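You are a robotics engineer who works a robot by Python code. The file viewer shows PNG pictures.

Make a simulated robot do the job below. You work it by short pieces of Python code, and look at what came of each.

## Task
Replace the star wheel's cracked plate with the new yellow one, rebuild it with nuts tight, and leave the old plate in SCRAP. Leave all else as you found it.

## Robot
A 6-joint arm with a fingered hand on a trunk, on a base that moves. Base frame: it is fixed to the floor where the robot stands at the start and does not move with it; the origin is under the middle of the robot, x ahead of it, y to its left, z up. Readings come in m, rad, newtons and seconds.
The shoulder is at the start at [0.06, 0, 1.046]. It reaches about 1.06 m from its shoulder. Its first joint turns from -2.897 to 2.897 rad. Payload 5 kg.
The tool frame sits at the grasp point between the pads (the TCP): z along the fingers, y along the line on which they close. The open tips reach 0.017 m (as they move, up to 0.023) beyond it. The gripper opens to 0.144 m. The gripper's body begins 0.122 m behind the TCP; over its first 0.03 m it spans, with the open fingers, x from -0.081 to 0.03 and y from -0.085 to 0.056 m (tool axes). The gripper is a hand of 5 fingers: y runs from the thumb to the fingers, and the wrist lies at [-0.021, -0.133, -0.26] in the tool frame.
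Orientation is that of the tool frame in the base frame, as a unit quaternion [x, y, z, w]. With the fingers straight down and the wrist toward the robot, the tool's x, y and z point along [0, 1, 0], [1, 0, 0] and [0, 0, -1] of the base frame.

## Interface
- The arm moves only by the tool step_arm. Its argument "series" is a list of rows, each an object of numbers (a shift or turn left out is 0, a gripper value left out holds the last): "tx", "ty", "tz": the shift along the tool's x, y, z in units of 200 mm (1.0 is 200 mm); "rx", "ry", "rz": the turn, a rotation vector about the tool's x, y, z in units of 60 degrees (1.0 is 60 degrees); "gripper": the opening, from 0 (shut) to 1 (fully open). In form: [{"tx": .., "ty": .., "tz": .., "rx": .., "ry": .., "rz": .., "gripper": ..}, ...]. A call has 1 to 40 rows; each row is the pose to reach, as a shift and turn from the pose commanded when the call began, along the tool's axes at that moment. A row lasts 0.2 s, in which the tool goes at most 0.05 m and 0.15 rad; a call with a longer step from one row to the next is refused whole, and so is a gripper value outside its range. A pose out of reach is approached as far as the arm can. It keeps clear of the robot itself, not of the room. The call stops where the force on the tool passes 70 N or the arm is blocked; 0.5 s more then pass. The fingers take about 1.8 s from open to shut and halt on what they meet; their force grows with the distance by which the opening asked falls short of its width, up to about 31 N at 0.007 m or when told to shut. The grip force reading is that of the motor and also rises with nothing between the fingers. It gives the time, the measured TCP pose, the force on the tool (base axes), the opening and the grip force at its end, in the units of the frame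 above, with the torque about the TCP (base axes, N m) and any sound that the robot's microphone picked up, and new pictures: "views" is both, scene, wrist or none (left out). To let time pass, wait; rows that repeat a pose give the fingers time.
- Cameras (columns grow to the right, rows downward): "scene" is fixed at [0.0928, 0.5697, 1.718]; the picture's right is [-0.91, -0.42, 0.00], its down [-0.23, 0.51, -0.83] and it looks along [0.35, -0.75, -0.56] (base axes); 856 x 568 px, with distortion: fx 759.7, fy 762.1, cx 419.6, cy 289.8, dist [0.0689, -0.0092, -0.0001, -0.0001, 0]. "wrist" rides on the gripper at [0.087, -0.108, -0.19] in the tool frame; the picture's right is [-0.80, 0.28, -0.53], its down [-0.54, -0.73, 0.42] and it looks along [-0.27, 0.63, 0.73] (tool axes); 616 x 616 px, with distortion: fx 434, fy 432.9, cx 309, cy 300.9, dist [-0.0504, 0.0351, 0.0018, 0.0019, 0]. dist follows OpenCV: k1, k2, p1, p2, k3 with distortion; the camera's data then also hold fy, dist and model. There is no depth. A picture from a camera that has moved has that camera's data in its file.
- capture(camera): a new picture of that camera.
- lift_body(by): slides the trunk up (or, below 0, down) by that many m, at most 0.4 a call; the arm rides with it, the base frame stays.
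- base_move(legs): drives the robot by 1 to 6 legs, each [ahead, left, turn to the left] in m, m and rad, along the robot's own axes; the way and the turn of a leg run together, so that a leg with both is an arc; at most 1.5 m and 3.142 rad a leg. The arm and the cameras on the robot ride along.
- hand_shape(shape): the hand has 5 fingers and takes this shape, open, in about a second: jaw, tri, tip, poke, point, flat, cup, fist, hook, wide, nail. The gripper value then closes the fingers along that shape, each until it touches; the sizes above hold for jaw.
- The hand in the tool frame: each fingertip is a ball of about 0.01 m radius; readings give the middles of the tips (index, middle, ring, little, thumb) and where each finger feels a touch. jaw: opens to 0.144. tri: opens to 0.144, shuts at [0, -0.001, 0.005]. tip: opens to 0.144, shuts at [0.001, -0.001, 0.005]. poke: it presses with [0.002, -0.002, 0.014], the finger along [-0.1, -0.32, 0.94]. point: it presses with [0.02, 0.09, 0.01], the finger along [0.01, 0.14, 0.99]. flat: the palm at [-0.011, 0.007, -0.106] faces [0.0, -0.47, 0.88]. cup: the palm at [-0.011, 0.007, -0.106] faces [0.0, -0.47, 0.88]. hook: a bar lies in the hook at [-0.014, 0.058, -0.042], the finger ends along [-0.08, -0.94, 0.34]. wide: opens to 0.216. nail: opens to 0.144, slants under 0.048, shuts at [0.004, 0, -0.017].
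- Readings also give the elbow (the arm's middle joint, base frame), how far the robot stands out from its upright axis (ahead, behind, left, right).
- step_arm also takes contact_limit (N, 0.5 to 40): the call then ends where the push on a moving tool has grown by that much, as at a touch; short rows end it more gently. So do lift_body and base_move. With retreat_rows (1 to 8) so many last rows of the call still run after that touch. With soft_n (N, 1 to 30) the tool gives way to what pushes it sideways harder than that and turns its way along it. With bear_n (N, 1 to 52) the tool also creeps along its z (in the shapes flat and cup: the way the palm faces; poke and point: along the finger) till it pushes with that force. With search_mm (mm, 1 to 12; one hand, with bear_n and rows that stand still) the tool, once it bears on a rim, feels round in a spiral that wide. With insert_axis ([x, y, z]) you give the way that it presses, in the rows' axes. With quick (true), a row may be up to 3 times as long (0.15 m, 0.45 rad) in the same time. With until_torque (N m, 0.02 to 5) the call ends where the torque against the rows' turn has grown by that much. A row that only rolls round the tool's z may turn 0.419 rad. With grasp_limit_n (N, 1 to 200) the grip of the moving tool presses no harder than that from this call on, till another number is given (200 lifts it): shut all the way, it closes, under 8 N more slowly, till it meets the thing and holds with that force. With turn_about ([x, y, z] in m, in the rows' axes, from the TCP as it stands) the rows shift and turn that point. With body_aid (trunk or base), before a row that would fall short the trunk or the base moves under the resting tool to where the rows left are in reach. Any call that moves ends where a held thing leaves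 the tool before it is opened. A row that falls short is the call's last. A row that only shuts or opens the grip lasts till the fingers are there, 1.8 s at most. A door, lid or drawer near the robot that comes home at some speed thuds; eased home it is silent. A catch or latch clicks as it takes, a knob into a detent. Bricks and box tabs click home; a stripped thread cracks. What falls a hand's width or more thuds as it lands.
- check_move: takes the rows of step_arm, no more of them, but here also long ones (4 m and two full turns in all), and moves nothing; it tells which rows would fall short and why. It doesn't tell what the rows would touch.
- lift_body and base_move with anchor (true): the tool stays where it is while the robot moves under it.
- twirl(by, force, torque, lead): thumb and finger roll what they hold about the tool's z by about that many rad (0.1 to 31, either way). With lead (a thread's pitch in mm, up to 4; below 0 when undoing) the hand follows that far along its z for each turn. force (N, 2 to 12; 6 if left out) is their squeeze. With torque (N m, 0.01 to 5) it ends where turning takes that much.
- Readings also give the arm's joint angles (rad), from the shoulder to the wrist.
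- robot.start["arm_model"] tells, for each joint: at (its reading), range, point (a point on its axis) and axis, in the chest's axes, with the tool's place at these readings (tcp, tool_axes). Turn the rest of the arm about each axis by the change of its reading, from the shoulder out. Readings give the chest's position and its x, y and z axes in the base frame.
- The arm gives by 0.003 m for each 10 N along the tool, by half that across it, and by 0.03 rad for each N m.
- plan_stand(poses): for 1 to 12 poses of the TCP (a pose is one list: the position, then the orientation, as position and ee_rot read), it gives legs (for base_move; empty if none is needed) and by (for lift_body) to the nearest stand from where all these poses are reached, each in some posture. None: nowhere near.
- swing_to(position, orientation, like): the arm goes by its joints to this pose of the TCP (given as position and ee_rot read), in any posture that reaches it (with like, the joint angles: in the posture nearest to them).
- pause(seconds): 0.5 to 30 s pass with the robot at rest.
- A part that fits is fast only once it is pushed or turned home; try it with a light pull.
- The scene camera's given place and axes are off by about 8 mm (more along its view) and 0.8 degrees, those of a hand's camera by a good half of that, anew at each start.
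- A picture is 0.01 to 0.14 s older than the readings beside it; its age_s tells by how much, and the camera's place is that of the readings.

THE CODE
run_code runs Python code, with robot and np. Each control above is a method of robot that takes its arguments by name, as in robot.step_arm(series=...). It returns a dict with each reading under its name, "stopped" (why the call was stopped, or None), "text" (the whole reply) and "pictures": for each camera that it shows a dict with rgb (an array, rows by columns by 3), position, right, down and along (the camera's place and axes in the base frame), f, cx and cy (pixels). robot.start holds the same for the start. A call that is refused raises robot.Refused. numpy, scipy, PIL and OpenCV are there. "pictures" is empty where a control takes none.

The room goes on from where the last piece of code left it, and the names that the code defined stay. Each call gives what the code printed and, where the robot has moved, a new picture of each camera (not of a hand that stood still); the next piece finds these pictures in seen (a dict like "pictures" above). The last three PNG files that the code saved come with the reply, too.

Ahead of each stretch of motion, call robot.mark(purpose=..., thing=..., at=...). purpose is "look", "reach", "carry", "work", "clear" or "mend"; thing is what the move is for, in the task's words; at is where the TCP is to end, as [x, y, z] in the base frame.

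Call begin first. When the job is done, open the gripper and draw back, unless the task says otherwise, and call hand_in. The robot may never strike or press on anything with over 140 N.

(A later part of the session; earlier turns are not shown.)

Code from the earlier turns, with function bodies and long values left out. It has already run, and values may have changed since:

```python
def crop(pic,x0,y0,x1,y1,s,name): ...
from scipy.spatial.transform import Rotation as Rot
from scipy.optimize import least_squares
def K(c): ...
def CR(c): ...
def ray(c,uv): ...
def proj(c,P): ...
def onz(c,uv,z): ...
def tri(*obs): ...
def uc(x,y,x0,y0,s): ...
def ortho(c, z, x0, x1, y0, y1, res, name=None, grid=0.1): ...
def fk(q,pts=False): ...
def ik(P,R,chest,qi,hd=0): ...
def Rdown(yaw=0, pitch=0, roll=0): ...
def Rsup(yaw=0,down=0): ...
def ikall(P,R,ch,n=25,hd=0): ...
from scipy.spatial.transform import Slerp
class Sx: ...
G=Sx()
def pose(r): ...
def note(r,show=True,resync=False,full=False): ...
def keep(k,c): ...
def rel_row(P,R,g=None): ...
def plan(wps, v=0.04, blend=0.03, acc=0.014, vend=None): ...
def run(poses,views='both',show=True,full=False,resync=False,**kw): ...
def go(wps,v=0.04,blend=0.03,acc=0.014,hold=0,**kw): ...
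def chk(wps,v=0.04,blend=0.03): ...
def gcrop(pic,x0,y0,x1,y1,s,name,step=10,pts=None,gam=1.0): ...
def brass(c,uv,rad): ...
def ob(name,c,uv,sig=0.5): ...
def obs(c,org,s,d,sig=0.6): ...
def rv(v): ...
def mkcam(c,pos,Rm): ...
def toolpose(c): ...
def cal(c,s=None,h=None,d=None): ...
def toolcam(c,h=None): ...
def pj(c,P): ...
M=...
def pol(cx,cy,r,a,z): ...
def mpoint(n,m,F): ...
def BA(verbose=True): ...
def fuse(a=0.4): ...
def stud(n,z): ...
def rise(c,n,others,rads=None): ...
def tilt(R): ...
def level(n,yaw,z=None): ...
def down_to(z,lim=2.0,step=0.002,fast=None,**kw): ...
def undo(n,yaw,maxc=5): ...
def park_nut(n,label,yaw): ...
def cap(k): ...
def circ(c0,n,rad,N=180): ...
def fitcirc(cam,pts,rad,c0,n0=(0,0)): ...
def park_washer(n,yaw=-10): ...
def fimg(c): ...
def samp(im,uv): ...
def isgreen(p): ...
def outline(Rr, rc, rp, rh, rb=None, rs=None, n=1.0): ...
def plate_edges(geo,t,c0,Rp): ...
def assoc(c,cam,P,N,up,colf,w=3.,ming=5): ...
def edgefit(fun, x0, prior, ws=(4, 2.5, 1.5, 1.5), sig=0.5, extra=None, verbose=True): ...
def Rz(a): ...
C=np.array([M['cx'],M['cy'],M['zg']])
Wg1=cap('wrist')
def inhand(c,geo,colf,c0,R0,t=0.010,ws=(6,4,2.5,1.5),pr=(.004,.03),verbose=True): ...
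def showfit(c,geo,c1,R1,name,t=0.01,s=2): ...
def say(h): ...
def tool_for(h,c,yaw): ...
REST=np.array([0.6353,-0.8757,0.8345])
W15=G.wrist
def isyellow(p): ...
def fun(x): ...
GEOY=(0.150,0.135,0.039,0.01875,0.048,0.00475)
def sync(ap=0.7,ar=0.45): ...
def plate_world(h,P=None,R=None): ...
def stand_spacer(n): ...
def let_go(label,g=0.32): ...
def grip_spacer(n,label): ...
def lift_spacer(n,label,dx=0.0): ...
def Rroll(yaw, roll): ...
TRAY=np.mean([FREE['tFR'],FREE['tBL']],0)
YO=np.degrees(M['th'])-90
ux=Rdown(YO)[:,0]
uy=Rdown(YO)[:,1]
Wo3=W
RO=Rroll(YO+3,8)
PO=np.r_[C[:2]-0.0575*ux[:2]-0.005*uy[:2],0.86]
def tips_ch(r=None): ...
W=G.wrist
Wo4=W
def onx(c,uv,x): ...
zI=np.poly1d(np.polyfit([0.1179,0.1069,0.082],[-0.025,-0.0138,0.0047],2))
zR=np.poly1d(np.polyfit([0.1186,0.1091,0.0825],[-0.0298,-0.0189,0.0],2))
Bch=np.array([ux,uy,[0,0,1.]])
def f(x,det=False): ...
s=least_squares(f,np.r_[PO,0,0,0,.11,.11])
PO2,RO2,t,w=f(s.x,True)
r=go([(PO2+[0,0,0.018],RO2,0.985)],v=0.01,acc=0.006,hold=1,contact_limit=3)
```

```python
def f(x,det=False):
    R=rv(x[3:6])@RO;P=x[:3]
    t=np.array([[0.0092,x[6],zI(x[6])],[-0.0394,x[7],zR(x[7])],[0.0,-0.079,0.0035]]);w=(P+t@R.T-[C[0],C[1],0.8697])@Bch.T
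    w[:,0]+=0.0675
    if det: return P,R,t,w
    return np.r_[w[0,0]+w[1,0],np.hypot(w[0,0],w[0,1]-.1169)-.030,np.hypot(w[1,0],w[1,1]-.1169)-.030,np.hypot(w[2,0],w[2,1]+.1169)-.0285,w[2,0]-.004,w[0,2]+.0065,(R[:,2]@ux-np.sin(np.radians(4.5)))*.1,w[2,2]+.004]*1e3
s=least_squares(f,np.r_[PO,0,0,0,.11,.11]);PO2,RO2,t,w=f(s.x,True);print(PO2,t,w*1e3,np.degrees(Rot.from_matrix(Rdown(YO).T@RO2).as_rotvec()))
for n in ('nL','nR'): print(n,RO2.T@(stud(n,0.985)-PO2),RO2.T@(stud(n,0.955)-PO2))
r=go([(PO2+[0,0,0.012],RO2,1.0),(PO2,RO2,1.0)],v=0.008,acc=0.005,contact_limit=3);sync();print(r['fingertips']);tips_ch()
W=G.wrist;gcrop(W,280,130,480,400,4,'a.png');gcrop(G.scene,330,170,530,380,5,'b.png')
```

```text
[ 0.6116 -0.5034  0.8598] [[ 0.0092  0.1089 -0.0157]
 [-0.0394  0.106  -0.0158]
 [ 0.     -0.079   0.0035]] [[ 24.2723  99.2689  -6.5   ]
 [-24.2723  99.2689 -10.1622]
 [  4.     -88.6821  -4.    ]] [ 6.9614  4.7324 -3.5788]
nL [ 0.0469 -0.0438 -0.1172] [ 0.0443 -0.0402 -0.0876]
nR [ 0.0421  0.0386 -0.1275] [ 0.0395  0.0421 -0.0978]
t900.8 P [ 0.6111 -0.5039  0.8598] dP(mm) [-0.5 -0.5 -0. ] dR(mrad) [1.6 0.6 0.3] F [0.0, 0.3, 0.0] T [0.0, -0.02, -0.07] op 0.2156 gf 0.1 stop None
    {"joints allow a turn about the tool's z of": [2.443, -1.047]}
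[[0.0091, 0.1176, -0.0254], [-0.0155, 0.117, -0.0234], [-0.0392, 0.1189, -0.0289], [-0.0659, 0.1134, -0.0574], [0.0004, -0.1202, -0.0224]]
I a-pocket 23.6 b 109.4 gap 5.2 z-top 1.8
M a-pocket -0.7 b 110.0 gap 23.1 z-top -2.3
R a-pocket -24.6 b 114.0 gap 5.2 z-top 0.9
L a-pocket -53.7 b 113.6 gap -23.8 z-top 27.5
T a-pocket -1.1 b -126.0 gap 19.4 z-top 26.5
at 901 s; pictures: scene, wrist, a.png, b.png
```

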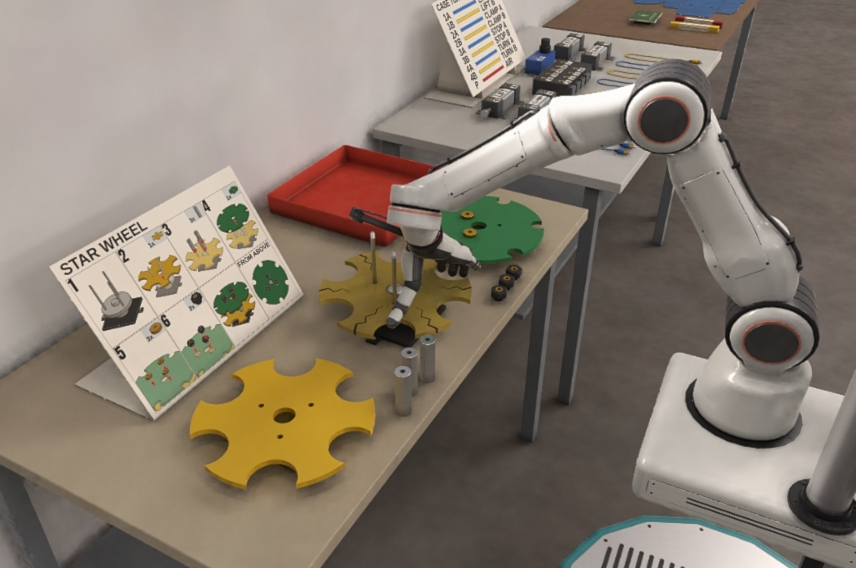

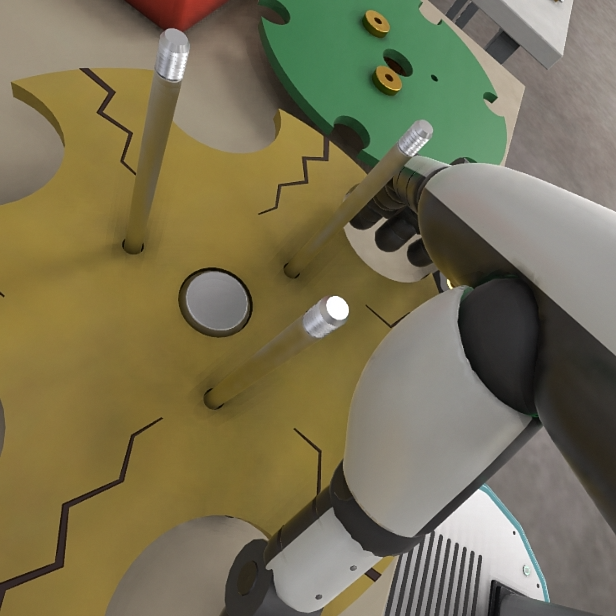

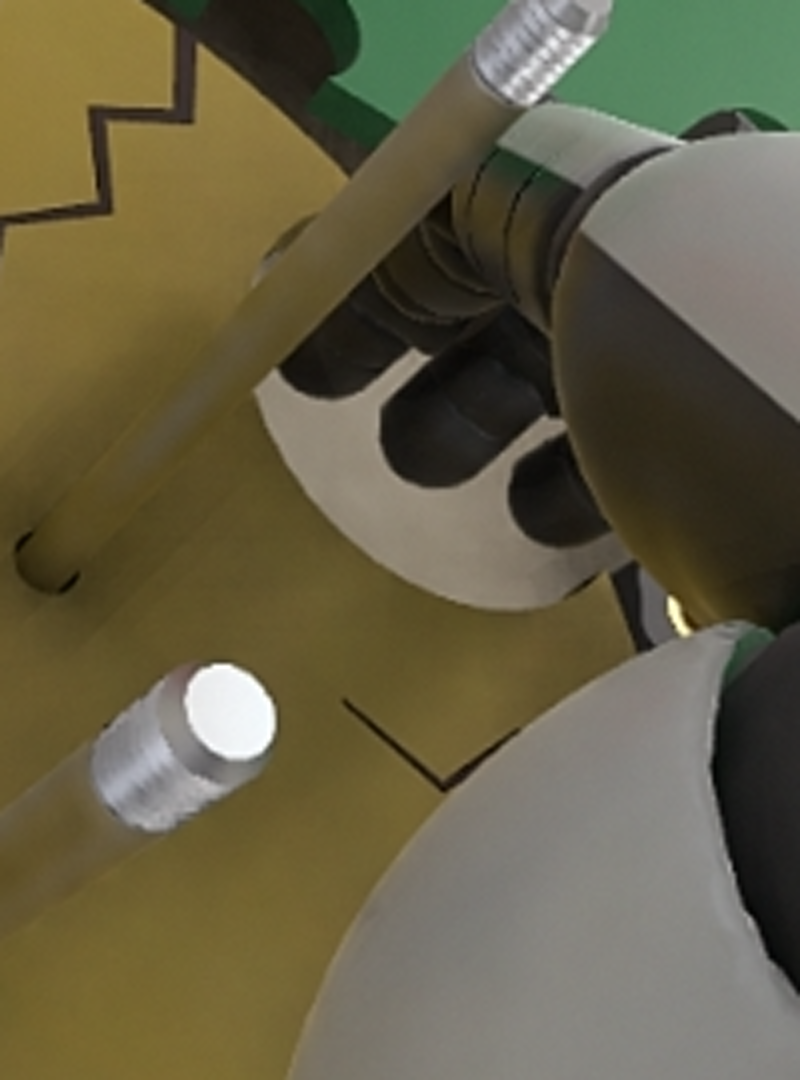

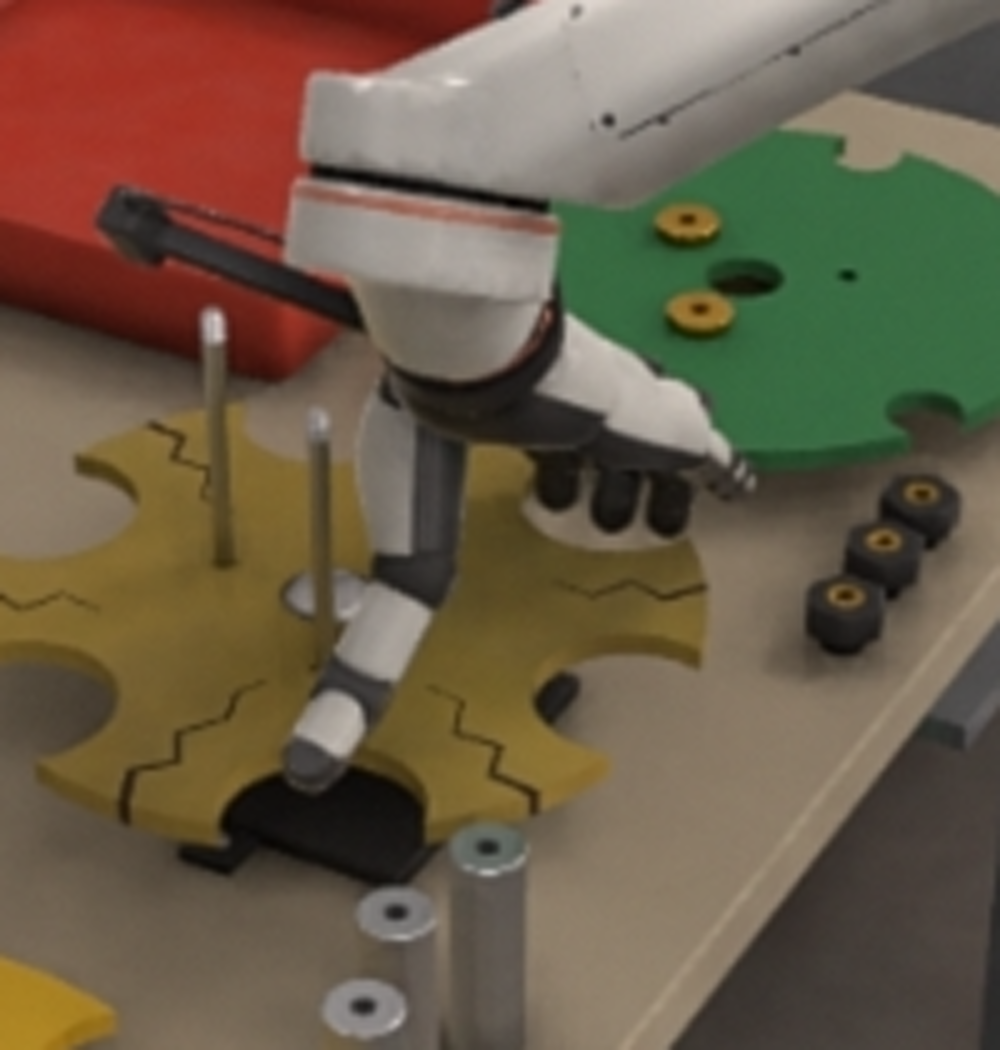

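```python
Wo5=G.wrist
r=run([(G.P,G.R,0.0)]+[(G.P,G.R,None)]*4,grasp_limit_n=200,full=True);sync();tips_ch()
def touch_ch():
    for nm,t in zip('IMRLT',G.r.get('touch',[None]*5)):
        if t is not None: w=Bch@(G.Pa+G.Ra@np.array(t)-[C[0],C[1],0.8697]);print(nm,np.round(w*1e3,1))
touch_ch()
W=G.wrist;gcrop(W,200,130,480,616,2,'a.png');gcrop(G.scene,330,170,530,380,5,'b.png')
```

```text
clock: 905.5
position: [0.6107, -0.5042, 0.8601]
ee_rot: [0.997, -0.004, 0.043, -0.057]
ft_force: [-2.7, -0.9, 1.5]
mean force: [-0.7, -1.25, 1.76]
wrist_torque: [-0.21, 0.0, -0.08]
opening: 0.1761
grip_force: 30.6
shape: wide
fingertips: [[0.0063, 0.1033, -0.0142], [-0.0159, 0.0873, 0.001], [-0.0381, 0.1023, -0.0152], [-0.0608, 0.092, -0.0348], [0.0004, -0.0822, -0.0003]]
touch: [[0.0127, 0.0976, -0.0154], [-0.0138, 0.0857, -0.0105], [-0.0458, 0.0993, -0.0219], -, [0.001, -0.0745, -0.0008]]
joint angles: [-0.103, 0.473, 0.0, 1.733, -0.974, 1.197, 1.745]
elbow: [0.2132, -0.4362, 1.3432]
joints allow a turn about the tool's z of: [2.443, -1.047]
trunk travel left (down, up): [-0.455, 0.135]
robot x, y, heading: [-0.0391, -0.4558, -0.006]
stands out: [0.738, 0.319, 0.319, 0.319]
chest position: [-0.0395, -0.4551, 1.0453]
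chest axes: [[1.0, -0.0047, -0.0011], [0.0047, 1.0, -0.0004], [0.0011, 0.0004, 1.0]]
I a-pocket 19.7 b 94.6 gap 0.2 z-top -7.4
M a-pocket -2.2 b 78.2 gap -8.7 z-top -22.5
R a-pocket -24.6 b 96.3 gap -2.1 z-top -10.1
L a-pocket -49.4 b 89.7 gap -26.4 z-top 8.5
T a-pocket 2.6 b -90.6 gap 2.0 z-top -0.5
I [-41.9  88.8  -5. ]
M [-68.6  77.9 -10.8]
R [-100.5   94.6   -3.8]
T [-63.9 -82.9  -0.9]
at 906 s; pictures: scene, wrist, a.png, b.png
```

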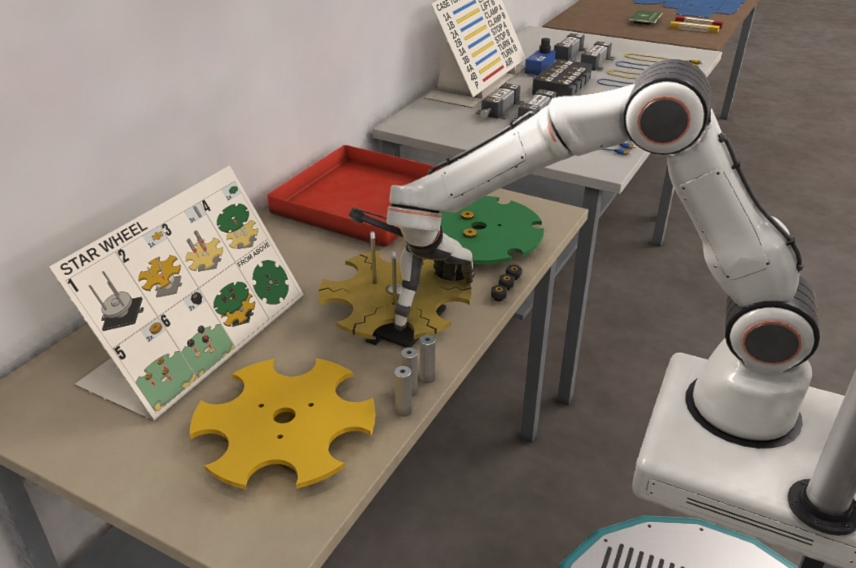

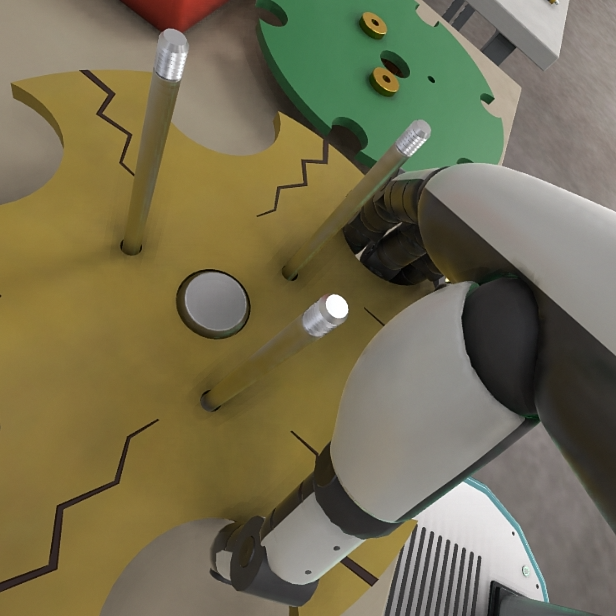

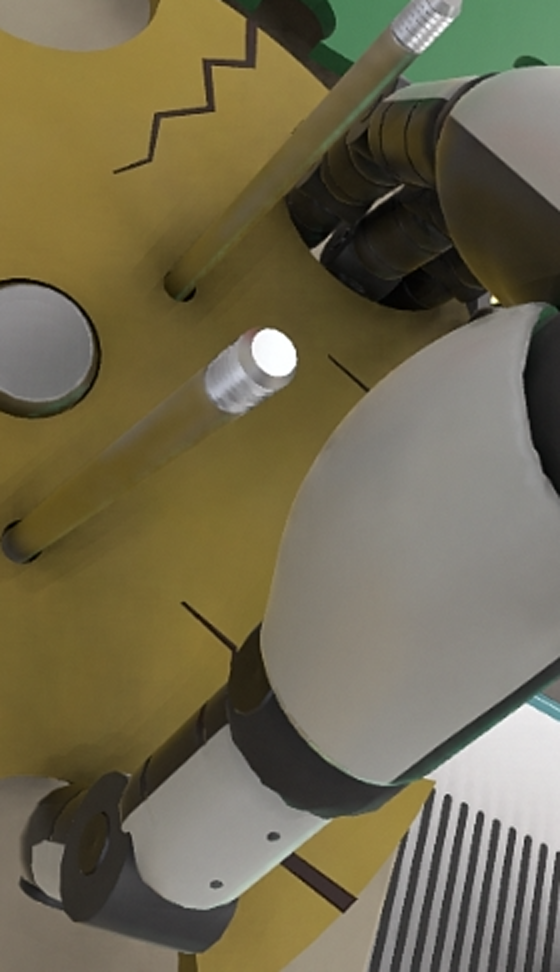

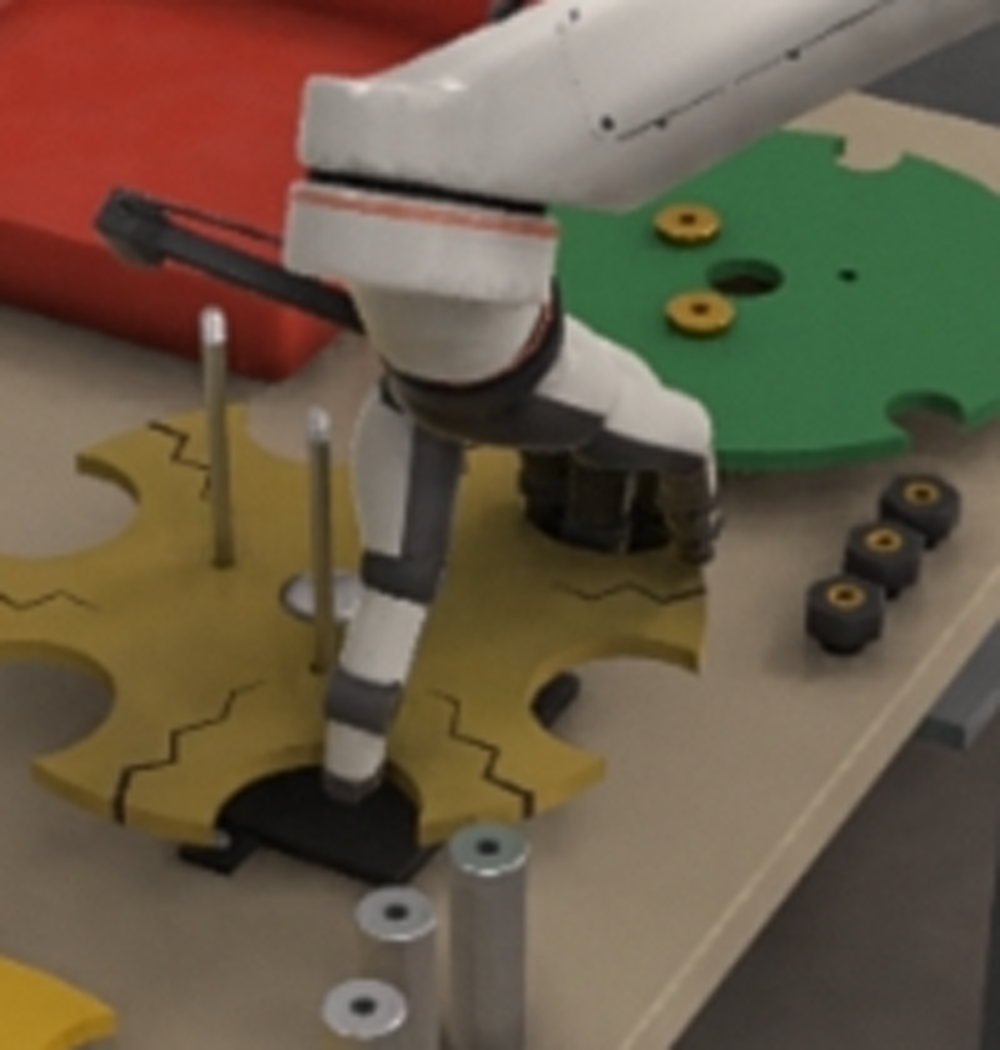

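```python
Wo6=cap('wrist');sync()
c0=G.Ra.T@(np.array([C[0],C[1],0.8697])-G.Pa);R0=G.Ra.T@Rz(M['th'])
ho5=inhand(Wo5,GEOY[:4],isyellow,c0,R0);print(plate_world(ho5,*toolpose(Wo5)))
ho6=inhand(Wo6,GEOY[:4],isyellow,*ho5);say(ho6)
def tips_pl(h,r=None):
    r=G.r if r is None else r
    Bp=Rz(-M['th']).T@Bch.T if False else None
    A=np.array([Rz(M['th']).T@v for v in Bch])
    for nm,t,tc in zip('IMRLT',r['fingertips'],r.get('touch',[None]*5)):
        w=A@h[1].T@(np.array(t)-h[0]);s='%s tip %s'%(nm,np.round(w*1e3,1))
        if tc is not None:
            w=A@h[1].T@(np.array(tc)-h[0]);s+=' touch %s r %.1f'%(np.round(w*1e3,1),1e3*np.hypot(w[0]+.0675,abs(w[1])-.1169))
        print(s)
tips_pl(ho6)
P_,_,_=plate_edges(GEOY[:4],0.01,*ho6);cam=toolcam(Wo6)
gcrop(Wo6,140,476,340,616,6,'a.png',pts=np.r_[pj(cam,P_[:len(P_)//2]),pj(cam,[r['touch'][4],r['fingertips'][4]])])
```

```text
n [144] rms 0.178
in hand centre [59.31 11.62 -6.4 ] normal [ 0.0867 -0.1195 -0.989 ] yaw 86.0 sd [0.06 0.06 0.07 0.76 0.68 0.62]
(array([ 0.6696, -0.5166,  0.8697]), array([[ 0.9976,  0.0696,  0.0007],
       [-0.0696,  0.9976, -0.0001],
       [-0.0007,  0.    ,  1.    ]]))
n [131] rms 0.19
in hand centre [59.74 10.51 -5.83] normal [ 0.087  -0.1133 -0.9897] yaw 85.55 sd [0.05 0.07 0.07 0.78 0.73 0.65]
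plate centre [ 0.6692 -0.516   0.8692] normal [ 0.0014 -0.0005  1.    ] yaw -4.55 off axis mm [-0.05  1.41]
I tip [-46.6  96.5  -6.9] touch [-40.8  90.6  -4.5] r 37.5
M tip [-68.7  80.4 -22. ] touch [-67.6  80.  -10.3] r 36.9
R tip [-90.9  98.7  -9.6] touch [-99.3  97.   -3.3] r 37.5
L tip [-115.8   92.3    9. ]
T tip [-65.7 -88.5  -0.1] touch [-64.6 -80.8  -0.5] r 36.2
at 906 s; pictures: a.png
```

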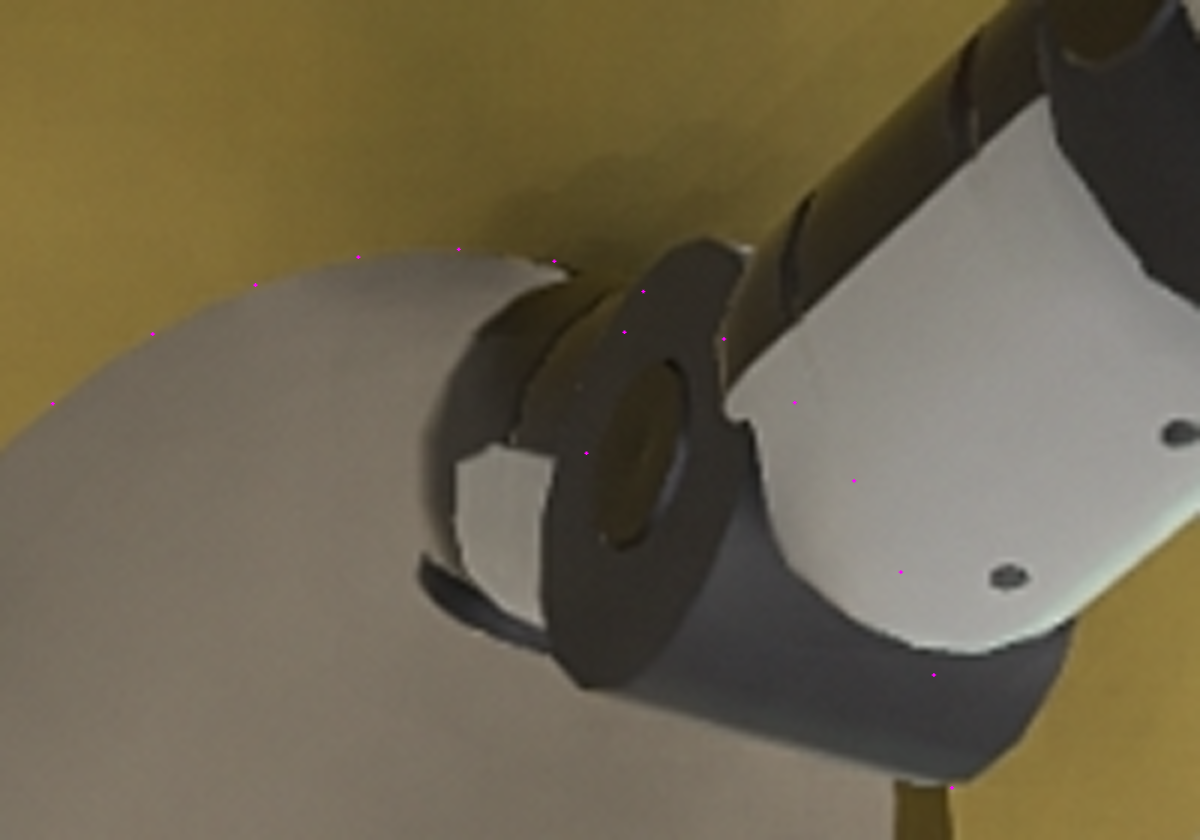

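```python
piv=np.array([C[0],C[1],0.865])-0.0675*ux+0.092*uy
def pitched(a):
    Q=rv(ux*a);return piv+Q@(G.P-piv),Q@G.R
tt=lambda a:(pitched(a)[0]+pitched(a)[1]@np.array(r['fingertips'][4]))[2]
a=0.0045/0.18;a=a if tt(a)<tt(0) else -a;print(a,tt(a)-tt(0))
ps=[(G.P,G.R)]*3+[pitched(a*k/3) for k in (1,2,3)]
r=run(ps,grasp_limit_n=2.5);sync();print(r['fingertips'])
r=run([(G.P,G.R,0.0)]+[(G.P,G.R,None)]*4,grasp_limit_n=200);sync()
Wo7=G.wrist;ho7=inhand(Wo7,GEOY[:4],isyellow,*ho6);say(ho7);tips_pl(ho7);gcrop(G.scene,330,170,530,380,5,'b.png')
```

```text
-0.024999999999999998 -0.004566147600954307
t907.0 P [ 0.6092 -0.5043  0.8588] dP(mm) [0. 0. 0.] dR(mrad) [0. 0. 0.] F [0.0, -1.2, -0.1] T [0.04, -0.01, -0.01] op 0.1773 gf 3.3 stop stopped in row 6: the held thing left the tool; the commanded pose is now the measured one
    {'touch': [[0.015, 0.1021, -0.0174], [-0.0135, 0.0846, -0.0115], [-0.0462, 0.0996, -0.0225], None, None], "joints allow a turn about the tool's z of": [2.443, -1.047], 'stopped in row 6': 'the held thing left the tool; the commanded pose is now the measured one'}
[[0.0083, 0.1063, -0.0148], [-0.0151, 0.0888, 0.0006], [-0.0391, 0.1047, -0.0155], [-0.0608, 0.092, -0.0348], [-0.0002, -0.0923, -0.004]]
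t908.4 P [ 0.6087 -0.504   0.8593] dP(mm) [-1.   0.8  0.2] dR(mrad) [ 3.3 -0.6 -0.1] F [-1.5, -0.5, 1.0] T [0.04, -0.08, -0.03] op 0.1743 gf 30.7 stop None
    {'mean force': [-1.59, -1.17, 0.23], 'touch': [[0.0128, 0.0979, -0.0133], [-0.0151, 0.0857, -0.0116], [-0.0444, 0.0994, -0.0208], None, [0.0009, -0.0741, -0.0013]], "joints allow a turn about the tool's z of": [2.443, -1.047]}
n [131] rms 0.183
in hand centre [59.62  9.97 -5.98] normal [ 0.0856 -0.113  -0.9899] yaw 85.73 sd [0.05 0.06 0.07 0.76 0.71 0.59]
plate centre [ 0.6678 -0.5162  0.8697] normal [ 0.0018 -0.0009  1.    ] yaw -4.68 off axis mm [-1.49  1.17]
I tip [-47.5  95.9  -7.5] touch [-40.6  91.   -6.7] r 37.3
M tip [-68.6  80.9 -23.1] touch [-69.1  80.5  -9.4] r 36.4
R tip [-90.5 100.3  -9.8] touch [-97.9  97.1  -4.3] r 36.3
L tip [-116.3   90.6    8. ]
T tip [-65.4 -88.1  -0.5] touch [-64.3 -80.   -0.2] r 37.0
at 908 s; pictures: scene, wrist, b.png
```

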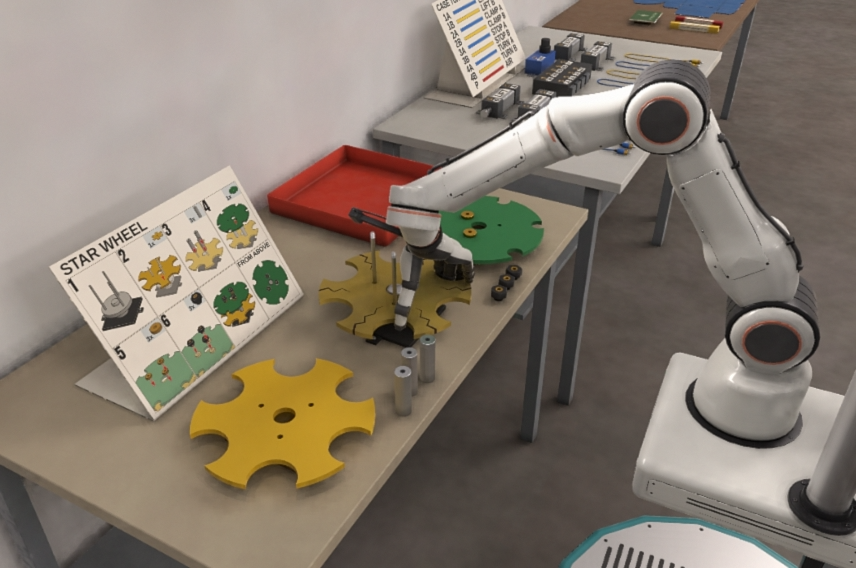

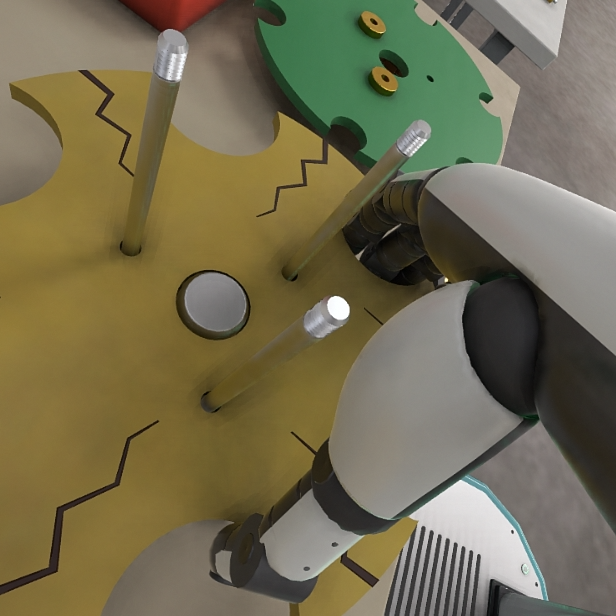

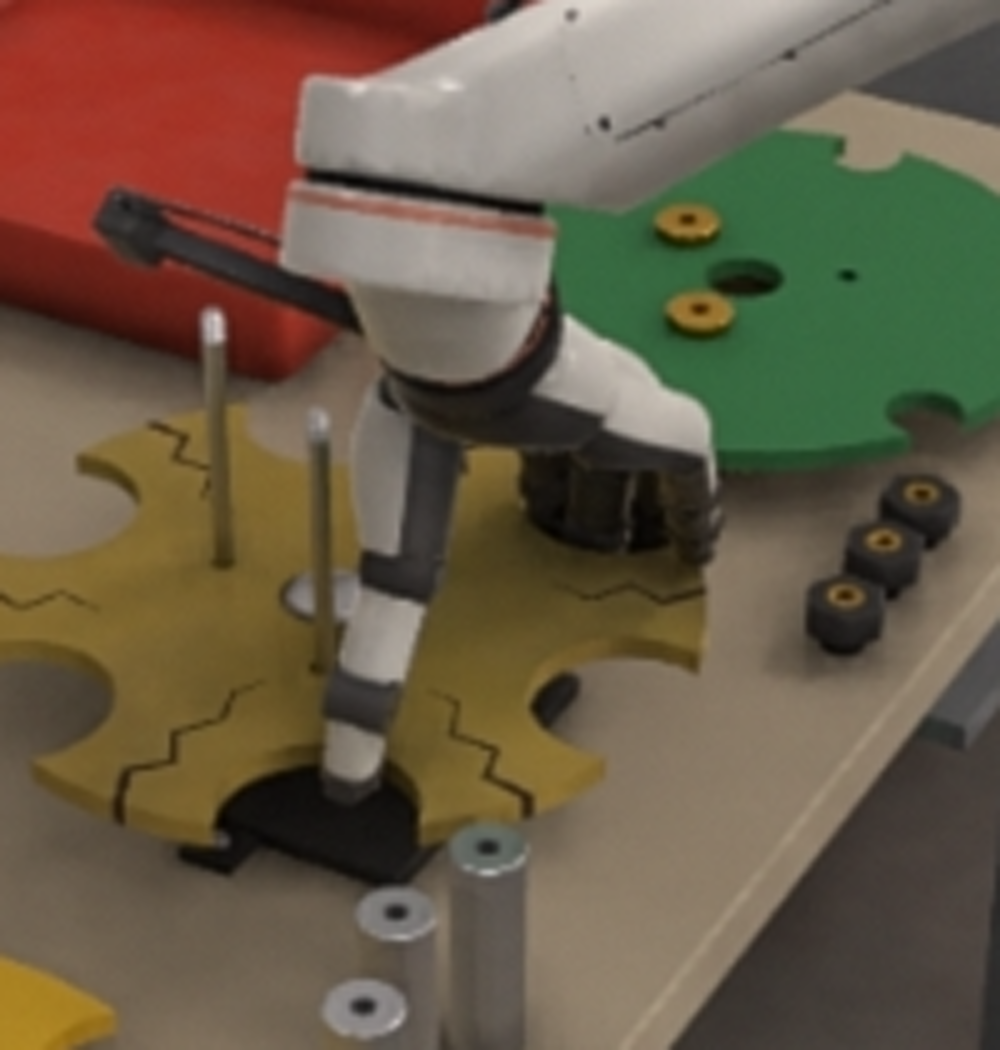

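```python
Q=rv(ux*-0.027);PO3=piv+Q@(PO2-piv);RO3=Q@RO2;print(PO3,G.P)
r=run([(G.P,G.R,0.95)],views=None)
r=run([((G.P+PO3)/2,Slerp([0,1],Rot.from_matrix([G.R,RO3]))(0.5).as_matrix()),(PO3,RO3)]);sync();tips_ch()
r=run([(G.P,G.R,0.0)]+[(G.P,G.R,None)]*4,grasp_limit_n=200);sync()
Wo7=G.wrist;ho7=inhand(Wo7,GEOY[:4],isyellow,G.Ra.T@(np.array([C[0],C[1],0.8697])-G.Pa),G.Ra.T@Rz(M['th']));say(ho7);tips_pl(ho7);gcrop(G.scene,330,170,530,380,5,'b.png')
```

```text
[ 0.6116 -0.5036  0.8571] [ 0.6092 -0.5047  0.8597]
t910.1 P [ 0.6092 -0.5039  0.8589] dP(mm) [ 0.   0.8 -0.8] dR(mrad) [-2.1  0.1 -0.3] F [0.3, 0.0, 0.2] T [0.0, 0.01, -0.02] op 0.2075 gf 0.0 stop None
    {'mean force': [-0.56, -0.38, 0.02], "joints allow a turn about the tool's z of": [2.443, -1.047]}
t911.0 P [ 0.6122 -0.5031  0.8573] dP(mm) [0.6 0.5 0.2] dR(mrad) [ 2.3 -3.3  3.1] F [-0.3, 0.3, -0.1] T [0.01, 0.0, -0.03] op 0.206 gf 0.1 stop None
    {'touch': [[0.0155, 0.1067, -0.0207], None, None, None, None], "joints allow a turn about the tool's z of": [2.443, -1.222]}
I a-pocket 24.1 b 103.8 gap 2.6 z-top -2.9
M a-pocket 0.8 b 104.6 gap 17.6 z-top -5.7
R a-pocket -22.3 b 108.7 gap 6.3 z-top -1.7
L a-pocket -50.3 b 106.5 gap -21.4 z-top 22.9
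T a-pocket -0.1 b -121.5 gap 23.9 z-top 17.9
t915.5 P [ 0.6121 -0.5036  0.8574] dP(mm) [-0.1  0.  -0. ] dR(mrad) [-4.   0.1 -2.4] F [-2.7, -1.7, 0.7] T [-0.05, -0.05, -0.01] op 0.1796 gf 30.7 stop None
    {'mean force': [-0.4, -1.58, 0.82], 'touch': [[0.0119, 0.1004, -0.0173], [-0.013, 0.0868, -0.0117], [-0.045, 0.096, -0.0205], None, [-0.0002, -0.073, -0.0052]], "joints allow a turn about the tool's z of": [2.443, -1.222]}
n [130] rms 0.189
in hand centre [57.92 10.88 -8.88] normal [ 0.0853 -0.0892 -0.9924] yaw 85.52 sd [0.05 0.07 0.07 0.74 0.73 0.6 ]
plate centre [ 0.6685 -0.5159  0.8695] normal [0.0007 0.0004 1.    ] yaw -4.62 off axis mm [-0.79  1.46]
I tip [-44.6  99.1  -4.3] touch [-39.4  92.9  -3.6] r 36.9
M tip [-65.5  81.6 -21.2] touch [-64.8  80.6 -10. ] r 36.4
R tip [-88.8  95.9 -12.5] touch [-96.6  92.9  -4.8] r 37.7
L tip [-114.    94.5   10.3]
T tip [-64.5 -89.4  -4.3] touch [-64.  -79.6  -1.1] r 37.5
at 916 s; pictures: scene, wrist, b.png
```

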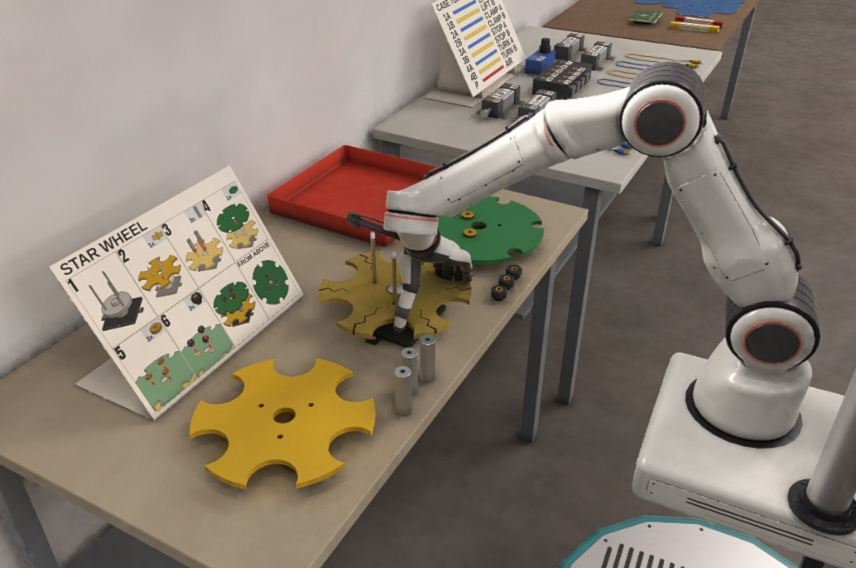

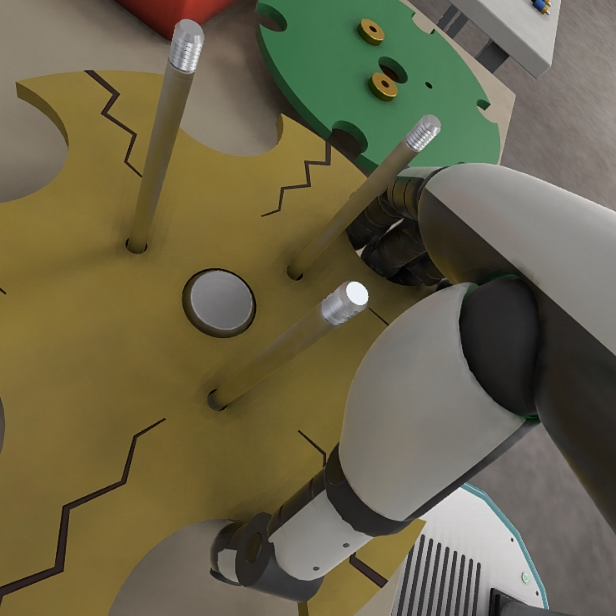

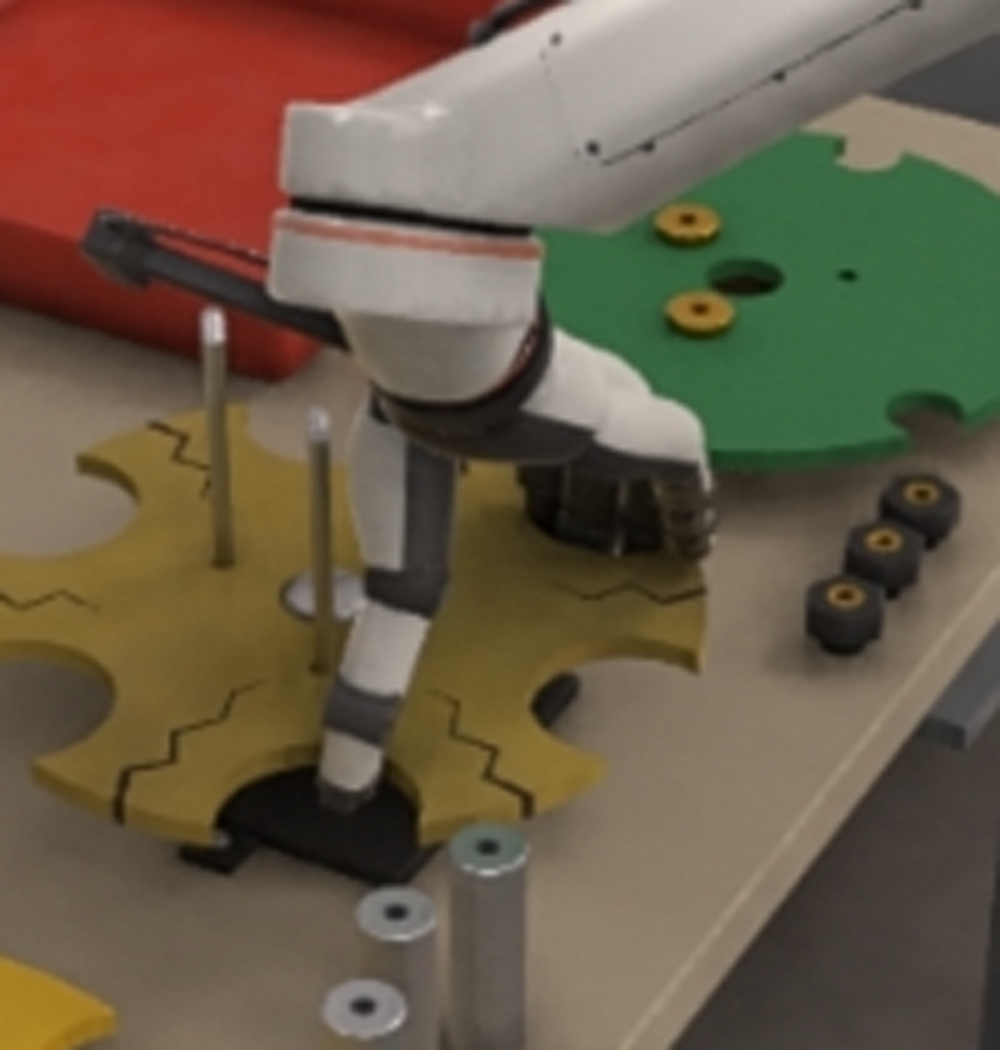

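```python
robot.mark(purpose='carry',thing='cracked plate',at=[0.93,-0.96,0.80])
def lift_rows(h,zs,dxy=(0,0),yaw=None,first_half=True):
    # plate centred on the hub axis and level at each height of its top face
    yaw=M['th'] if yaw is None else yaw
    return [tool_for(h,[C[0]+dxy[0],C[1]+dxy[1],z],yaw) for z in zs]
ps=lift_rows(ho7,[0.871,0.873,0.876,0.880,0.884,0.886,0.886,0.886],dxy=(-0.0002,0.0002))
r=run(ps);sync()
Wo8=G.wrist;ho8=inhand(Wo8,GEOY[:4],isyellow,*ho7,ws=(10,6,3,1.5),pr=(.005,.06));say(ho8);tips_pl(ho8);showfit(Wo8,GEOY[:4],*ho8,'a.png');gcrop(G.scene,300,170,500,380,5,'b.png')
```

```text
t917.2 P [ 0.6121 -0.5045  0.8713] dP(mm) [ 0.1  1.2 -1.9] dR(mrad) [ 0.6  9.4 -5.2] F [-1.2, -0.5, -4.6] T [0.05, 0.32, 0.03] op 0.1781 gf 31.0 stop None
    {'mean force': [-0.7, 0.28, -5.23], 'touch': [[0.0119, 0.1006, -0.0138], [-0.0133, 0.086, -0.0111], [-0.0455, 0.096, -0.025], [-0.0622, 0.0946, -0.0289], [0.001, -0.0738, -0.0044]], "joints allow a turn about the tool's z of": [2.443, -1.047]}
n [139] rms 0.209
in hand centre [57.96 10.7  -4.04] normal [ 0.1516 -0.0801 -0.9852] yaw 85.11 sd [0.06 0.07 0.08 0.79 0.76 0.64]
plate centre [ 0.6696 -0.5163  0.8789] normal [ 0.0773 -0.0097  0.997 ] yaw -4.24 off axis mm [0.34 1.09]
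I tip [-43.7  98.   -3.7] touch [-39.2  93.5  -4.6] r 36.7
M tip [-65.7  81.4 -21.5] touch [-64.9  80.5  -9.9] r 36.5
R tip [-88.8  95.1 -13. ] touch [-97.8  94.   -1.9] r 38.0
L tip [-115.    95.2    7.7] touch [-115.    94.2   -0.5] r 52.6
T tip [-64.9 -88.7  -4.2] touch [-63.3 -79.8  -1.5] r 37.3
at 917 s; pictures: scene, wrist, a.png, b.png
```

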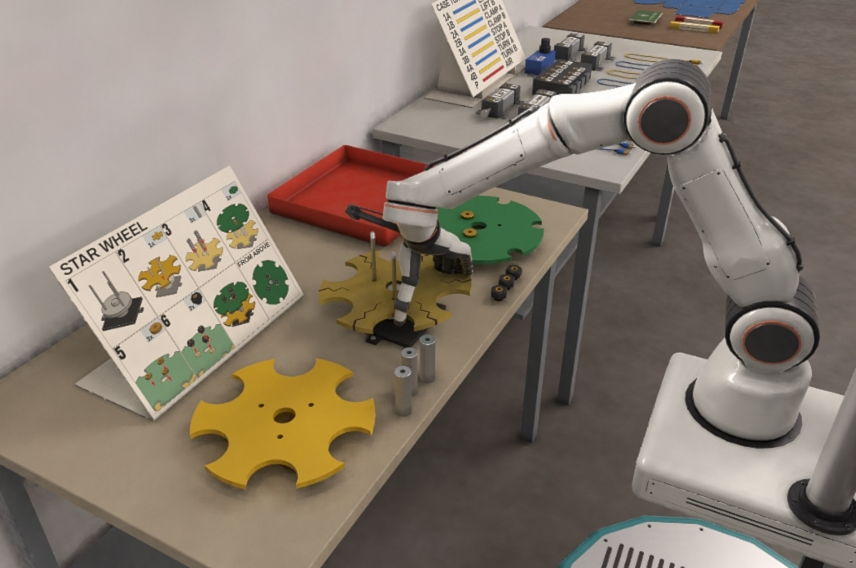

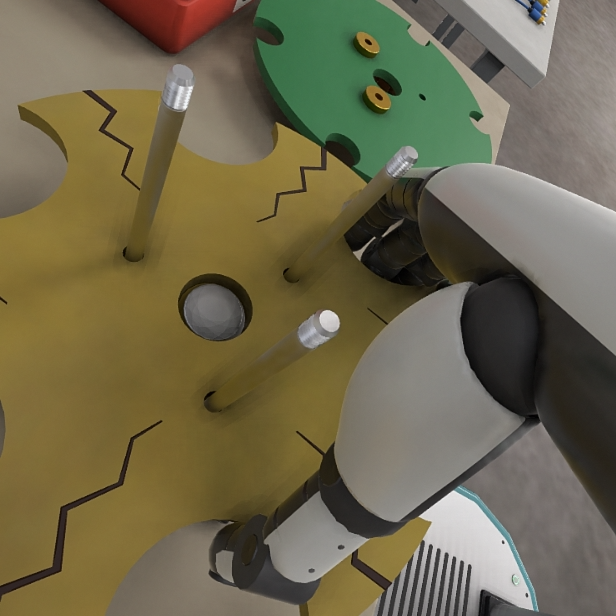

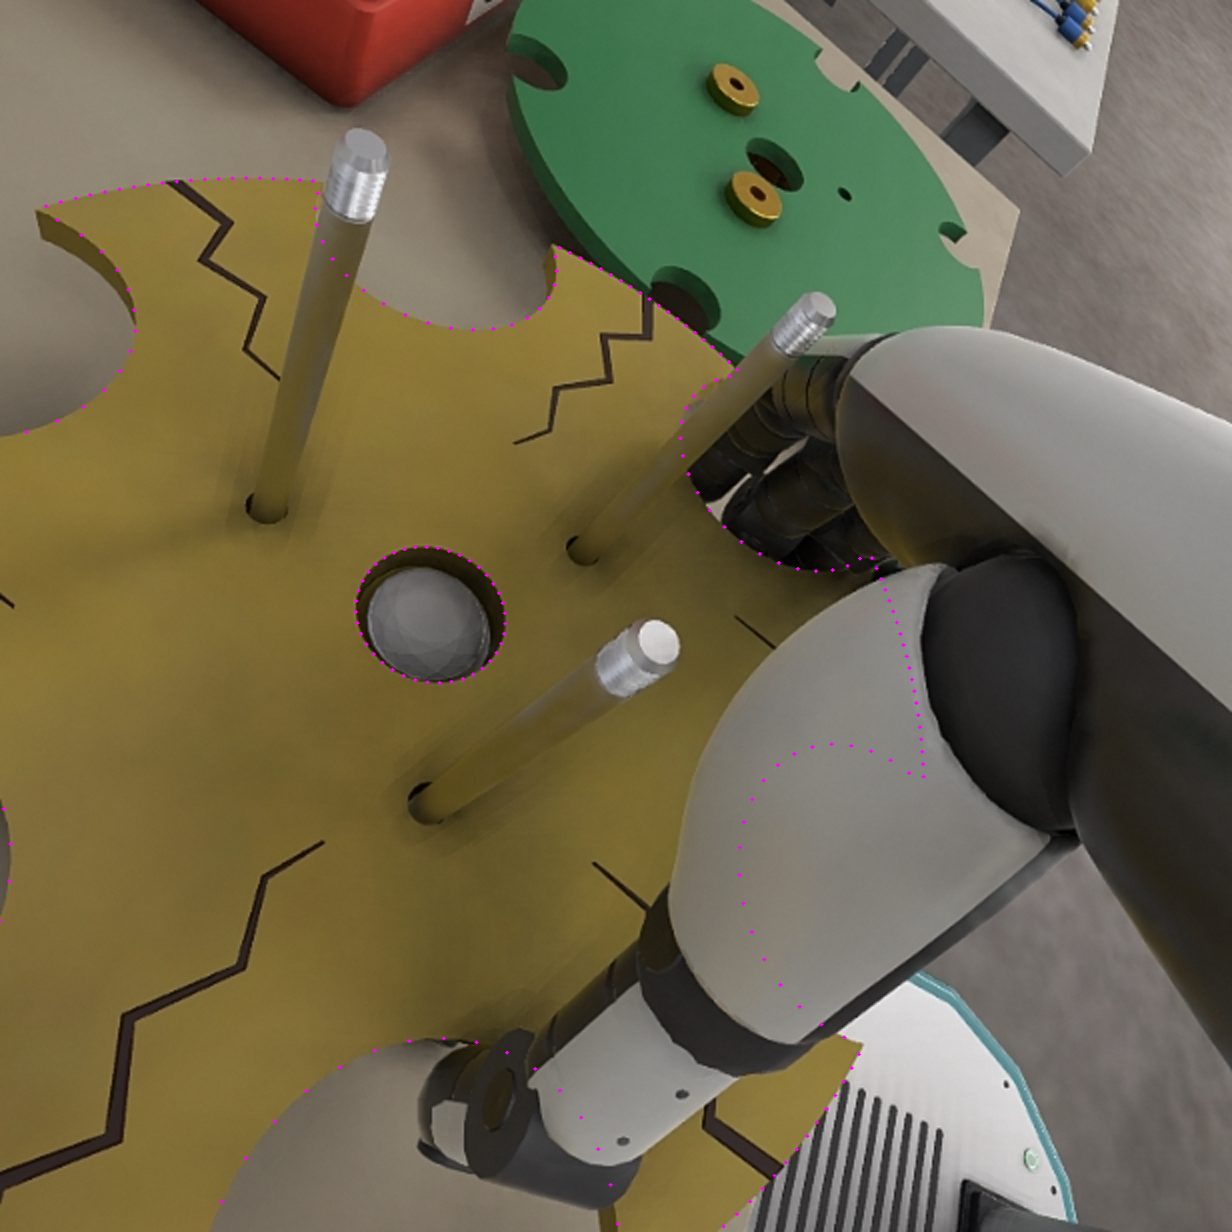

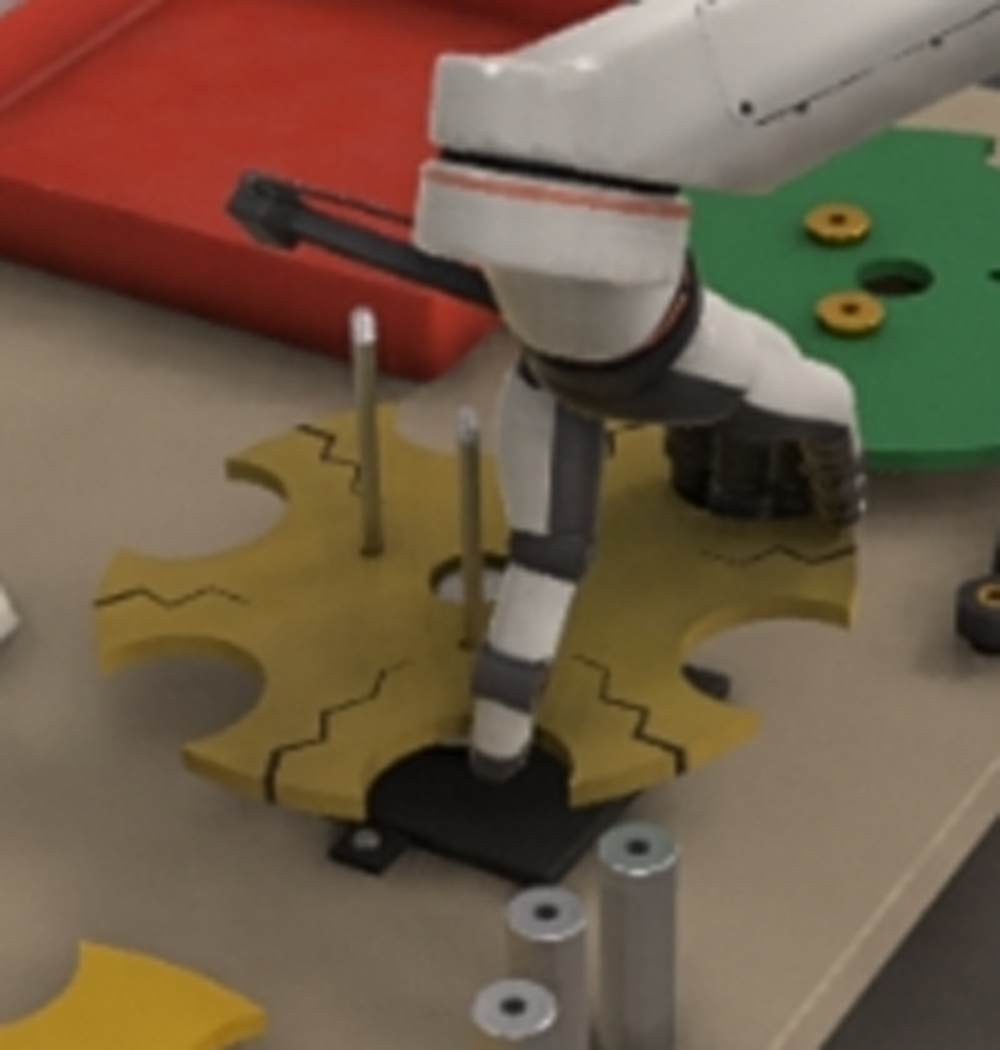

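```python
import inspect
w=cap('wrist');s=cap('scene')
from PIL import Image
Image.fromarray(w['rgb']).resize((1232,1232),Image.LANCZOS).save('w.png')
Image.fromarray(s['rgb']).resize((1712,1136),Image.LANCZOS).save('s.png')
print(ho8, GEOY, TRAY, REST)
```

```text
(array([ 0.058 ,  0.0107, -0.004 ]), array([[ 0.9858,  0.0715,  0.1516],
       [ 0.0844, -0.9932, -0.0801],
       [ 0.1449,  0.0918, -0.9852]])) (0.15, 0.135, 0.039, 0.01875, 0.048, 0.00475) [ 0.9697 -0.9292  0.8505] [ 0.6353 -0.8757  0.8345]
at 917 s; pictures: w.png, s.png
```

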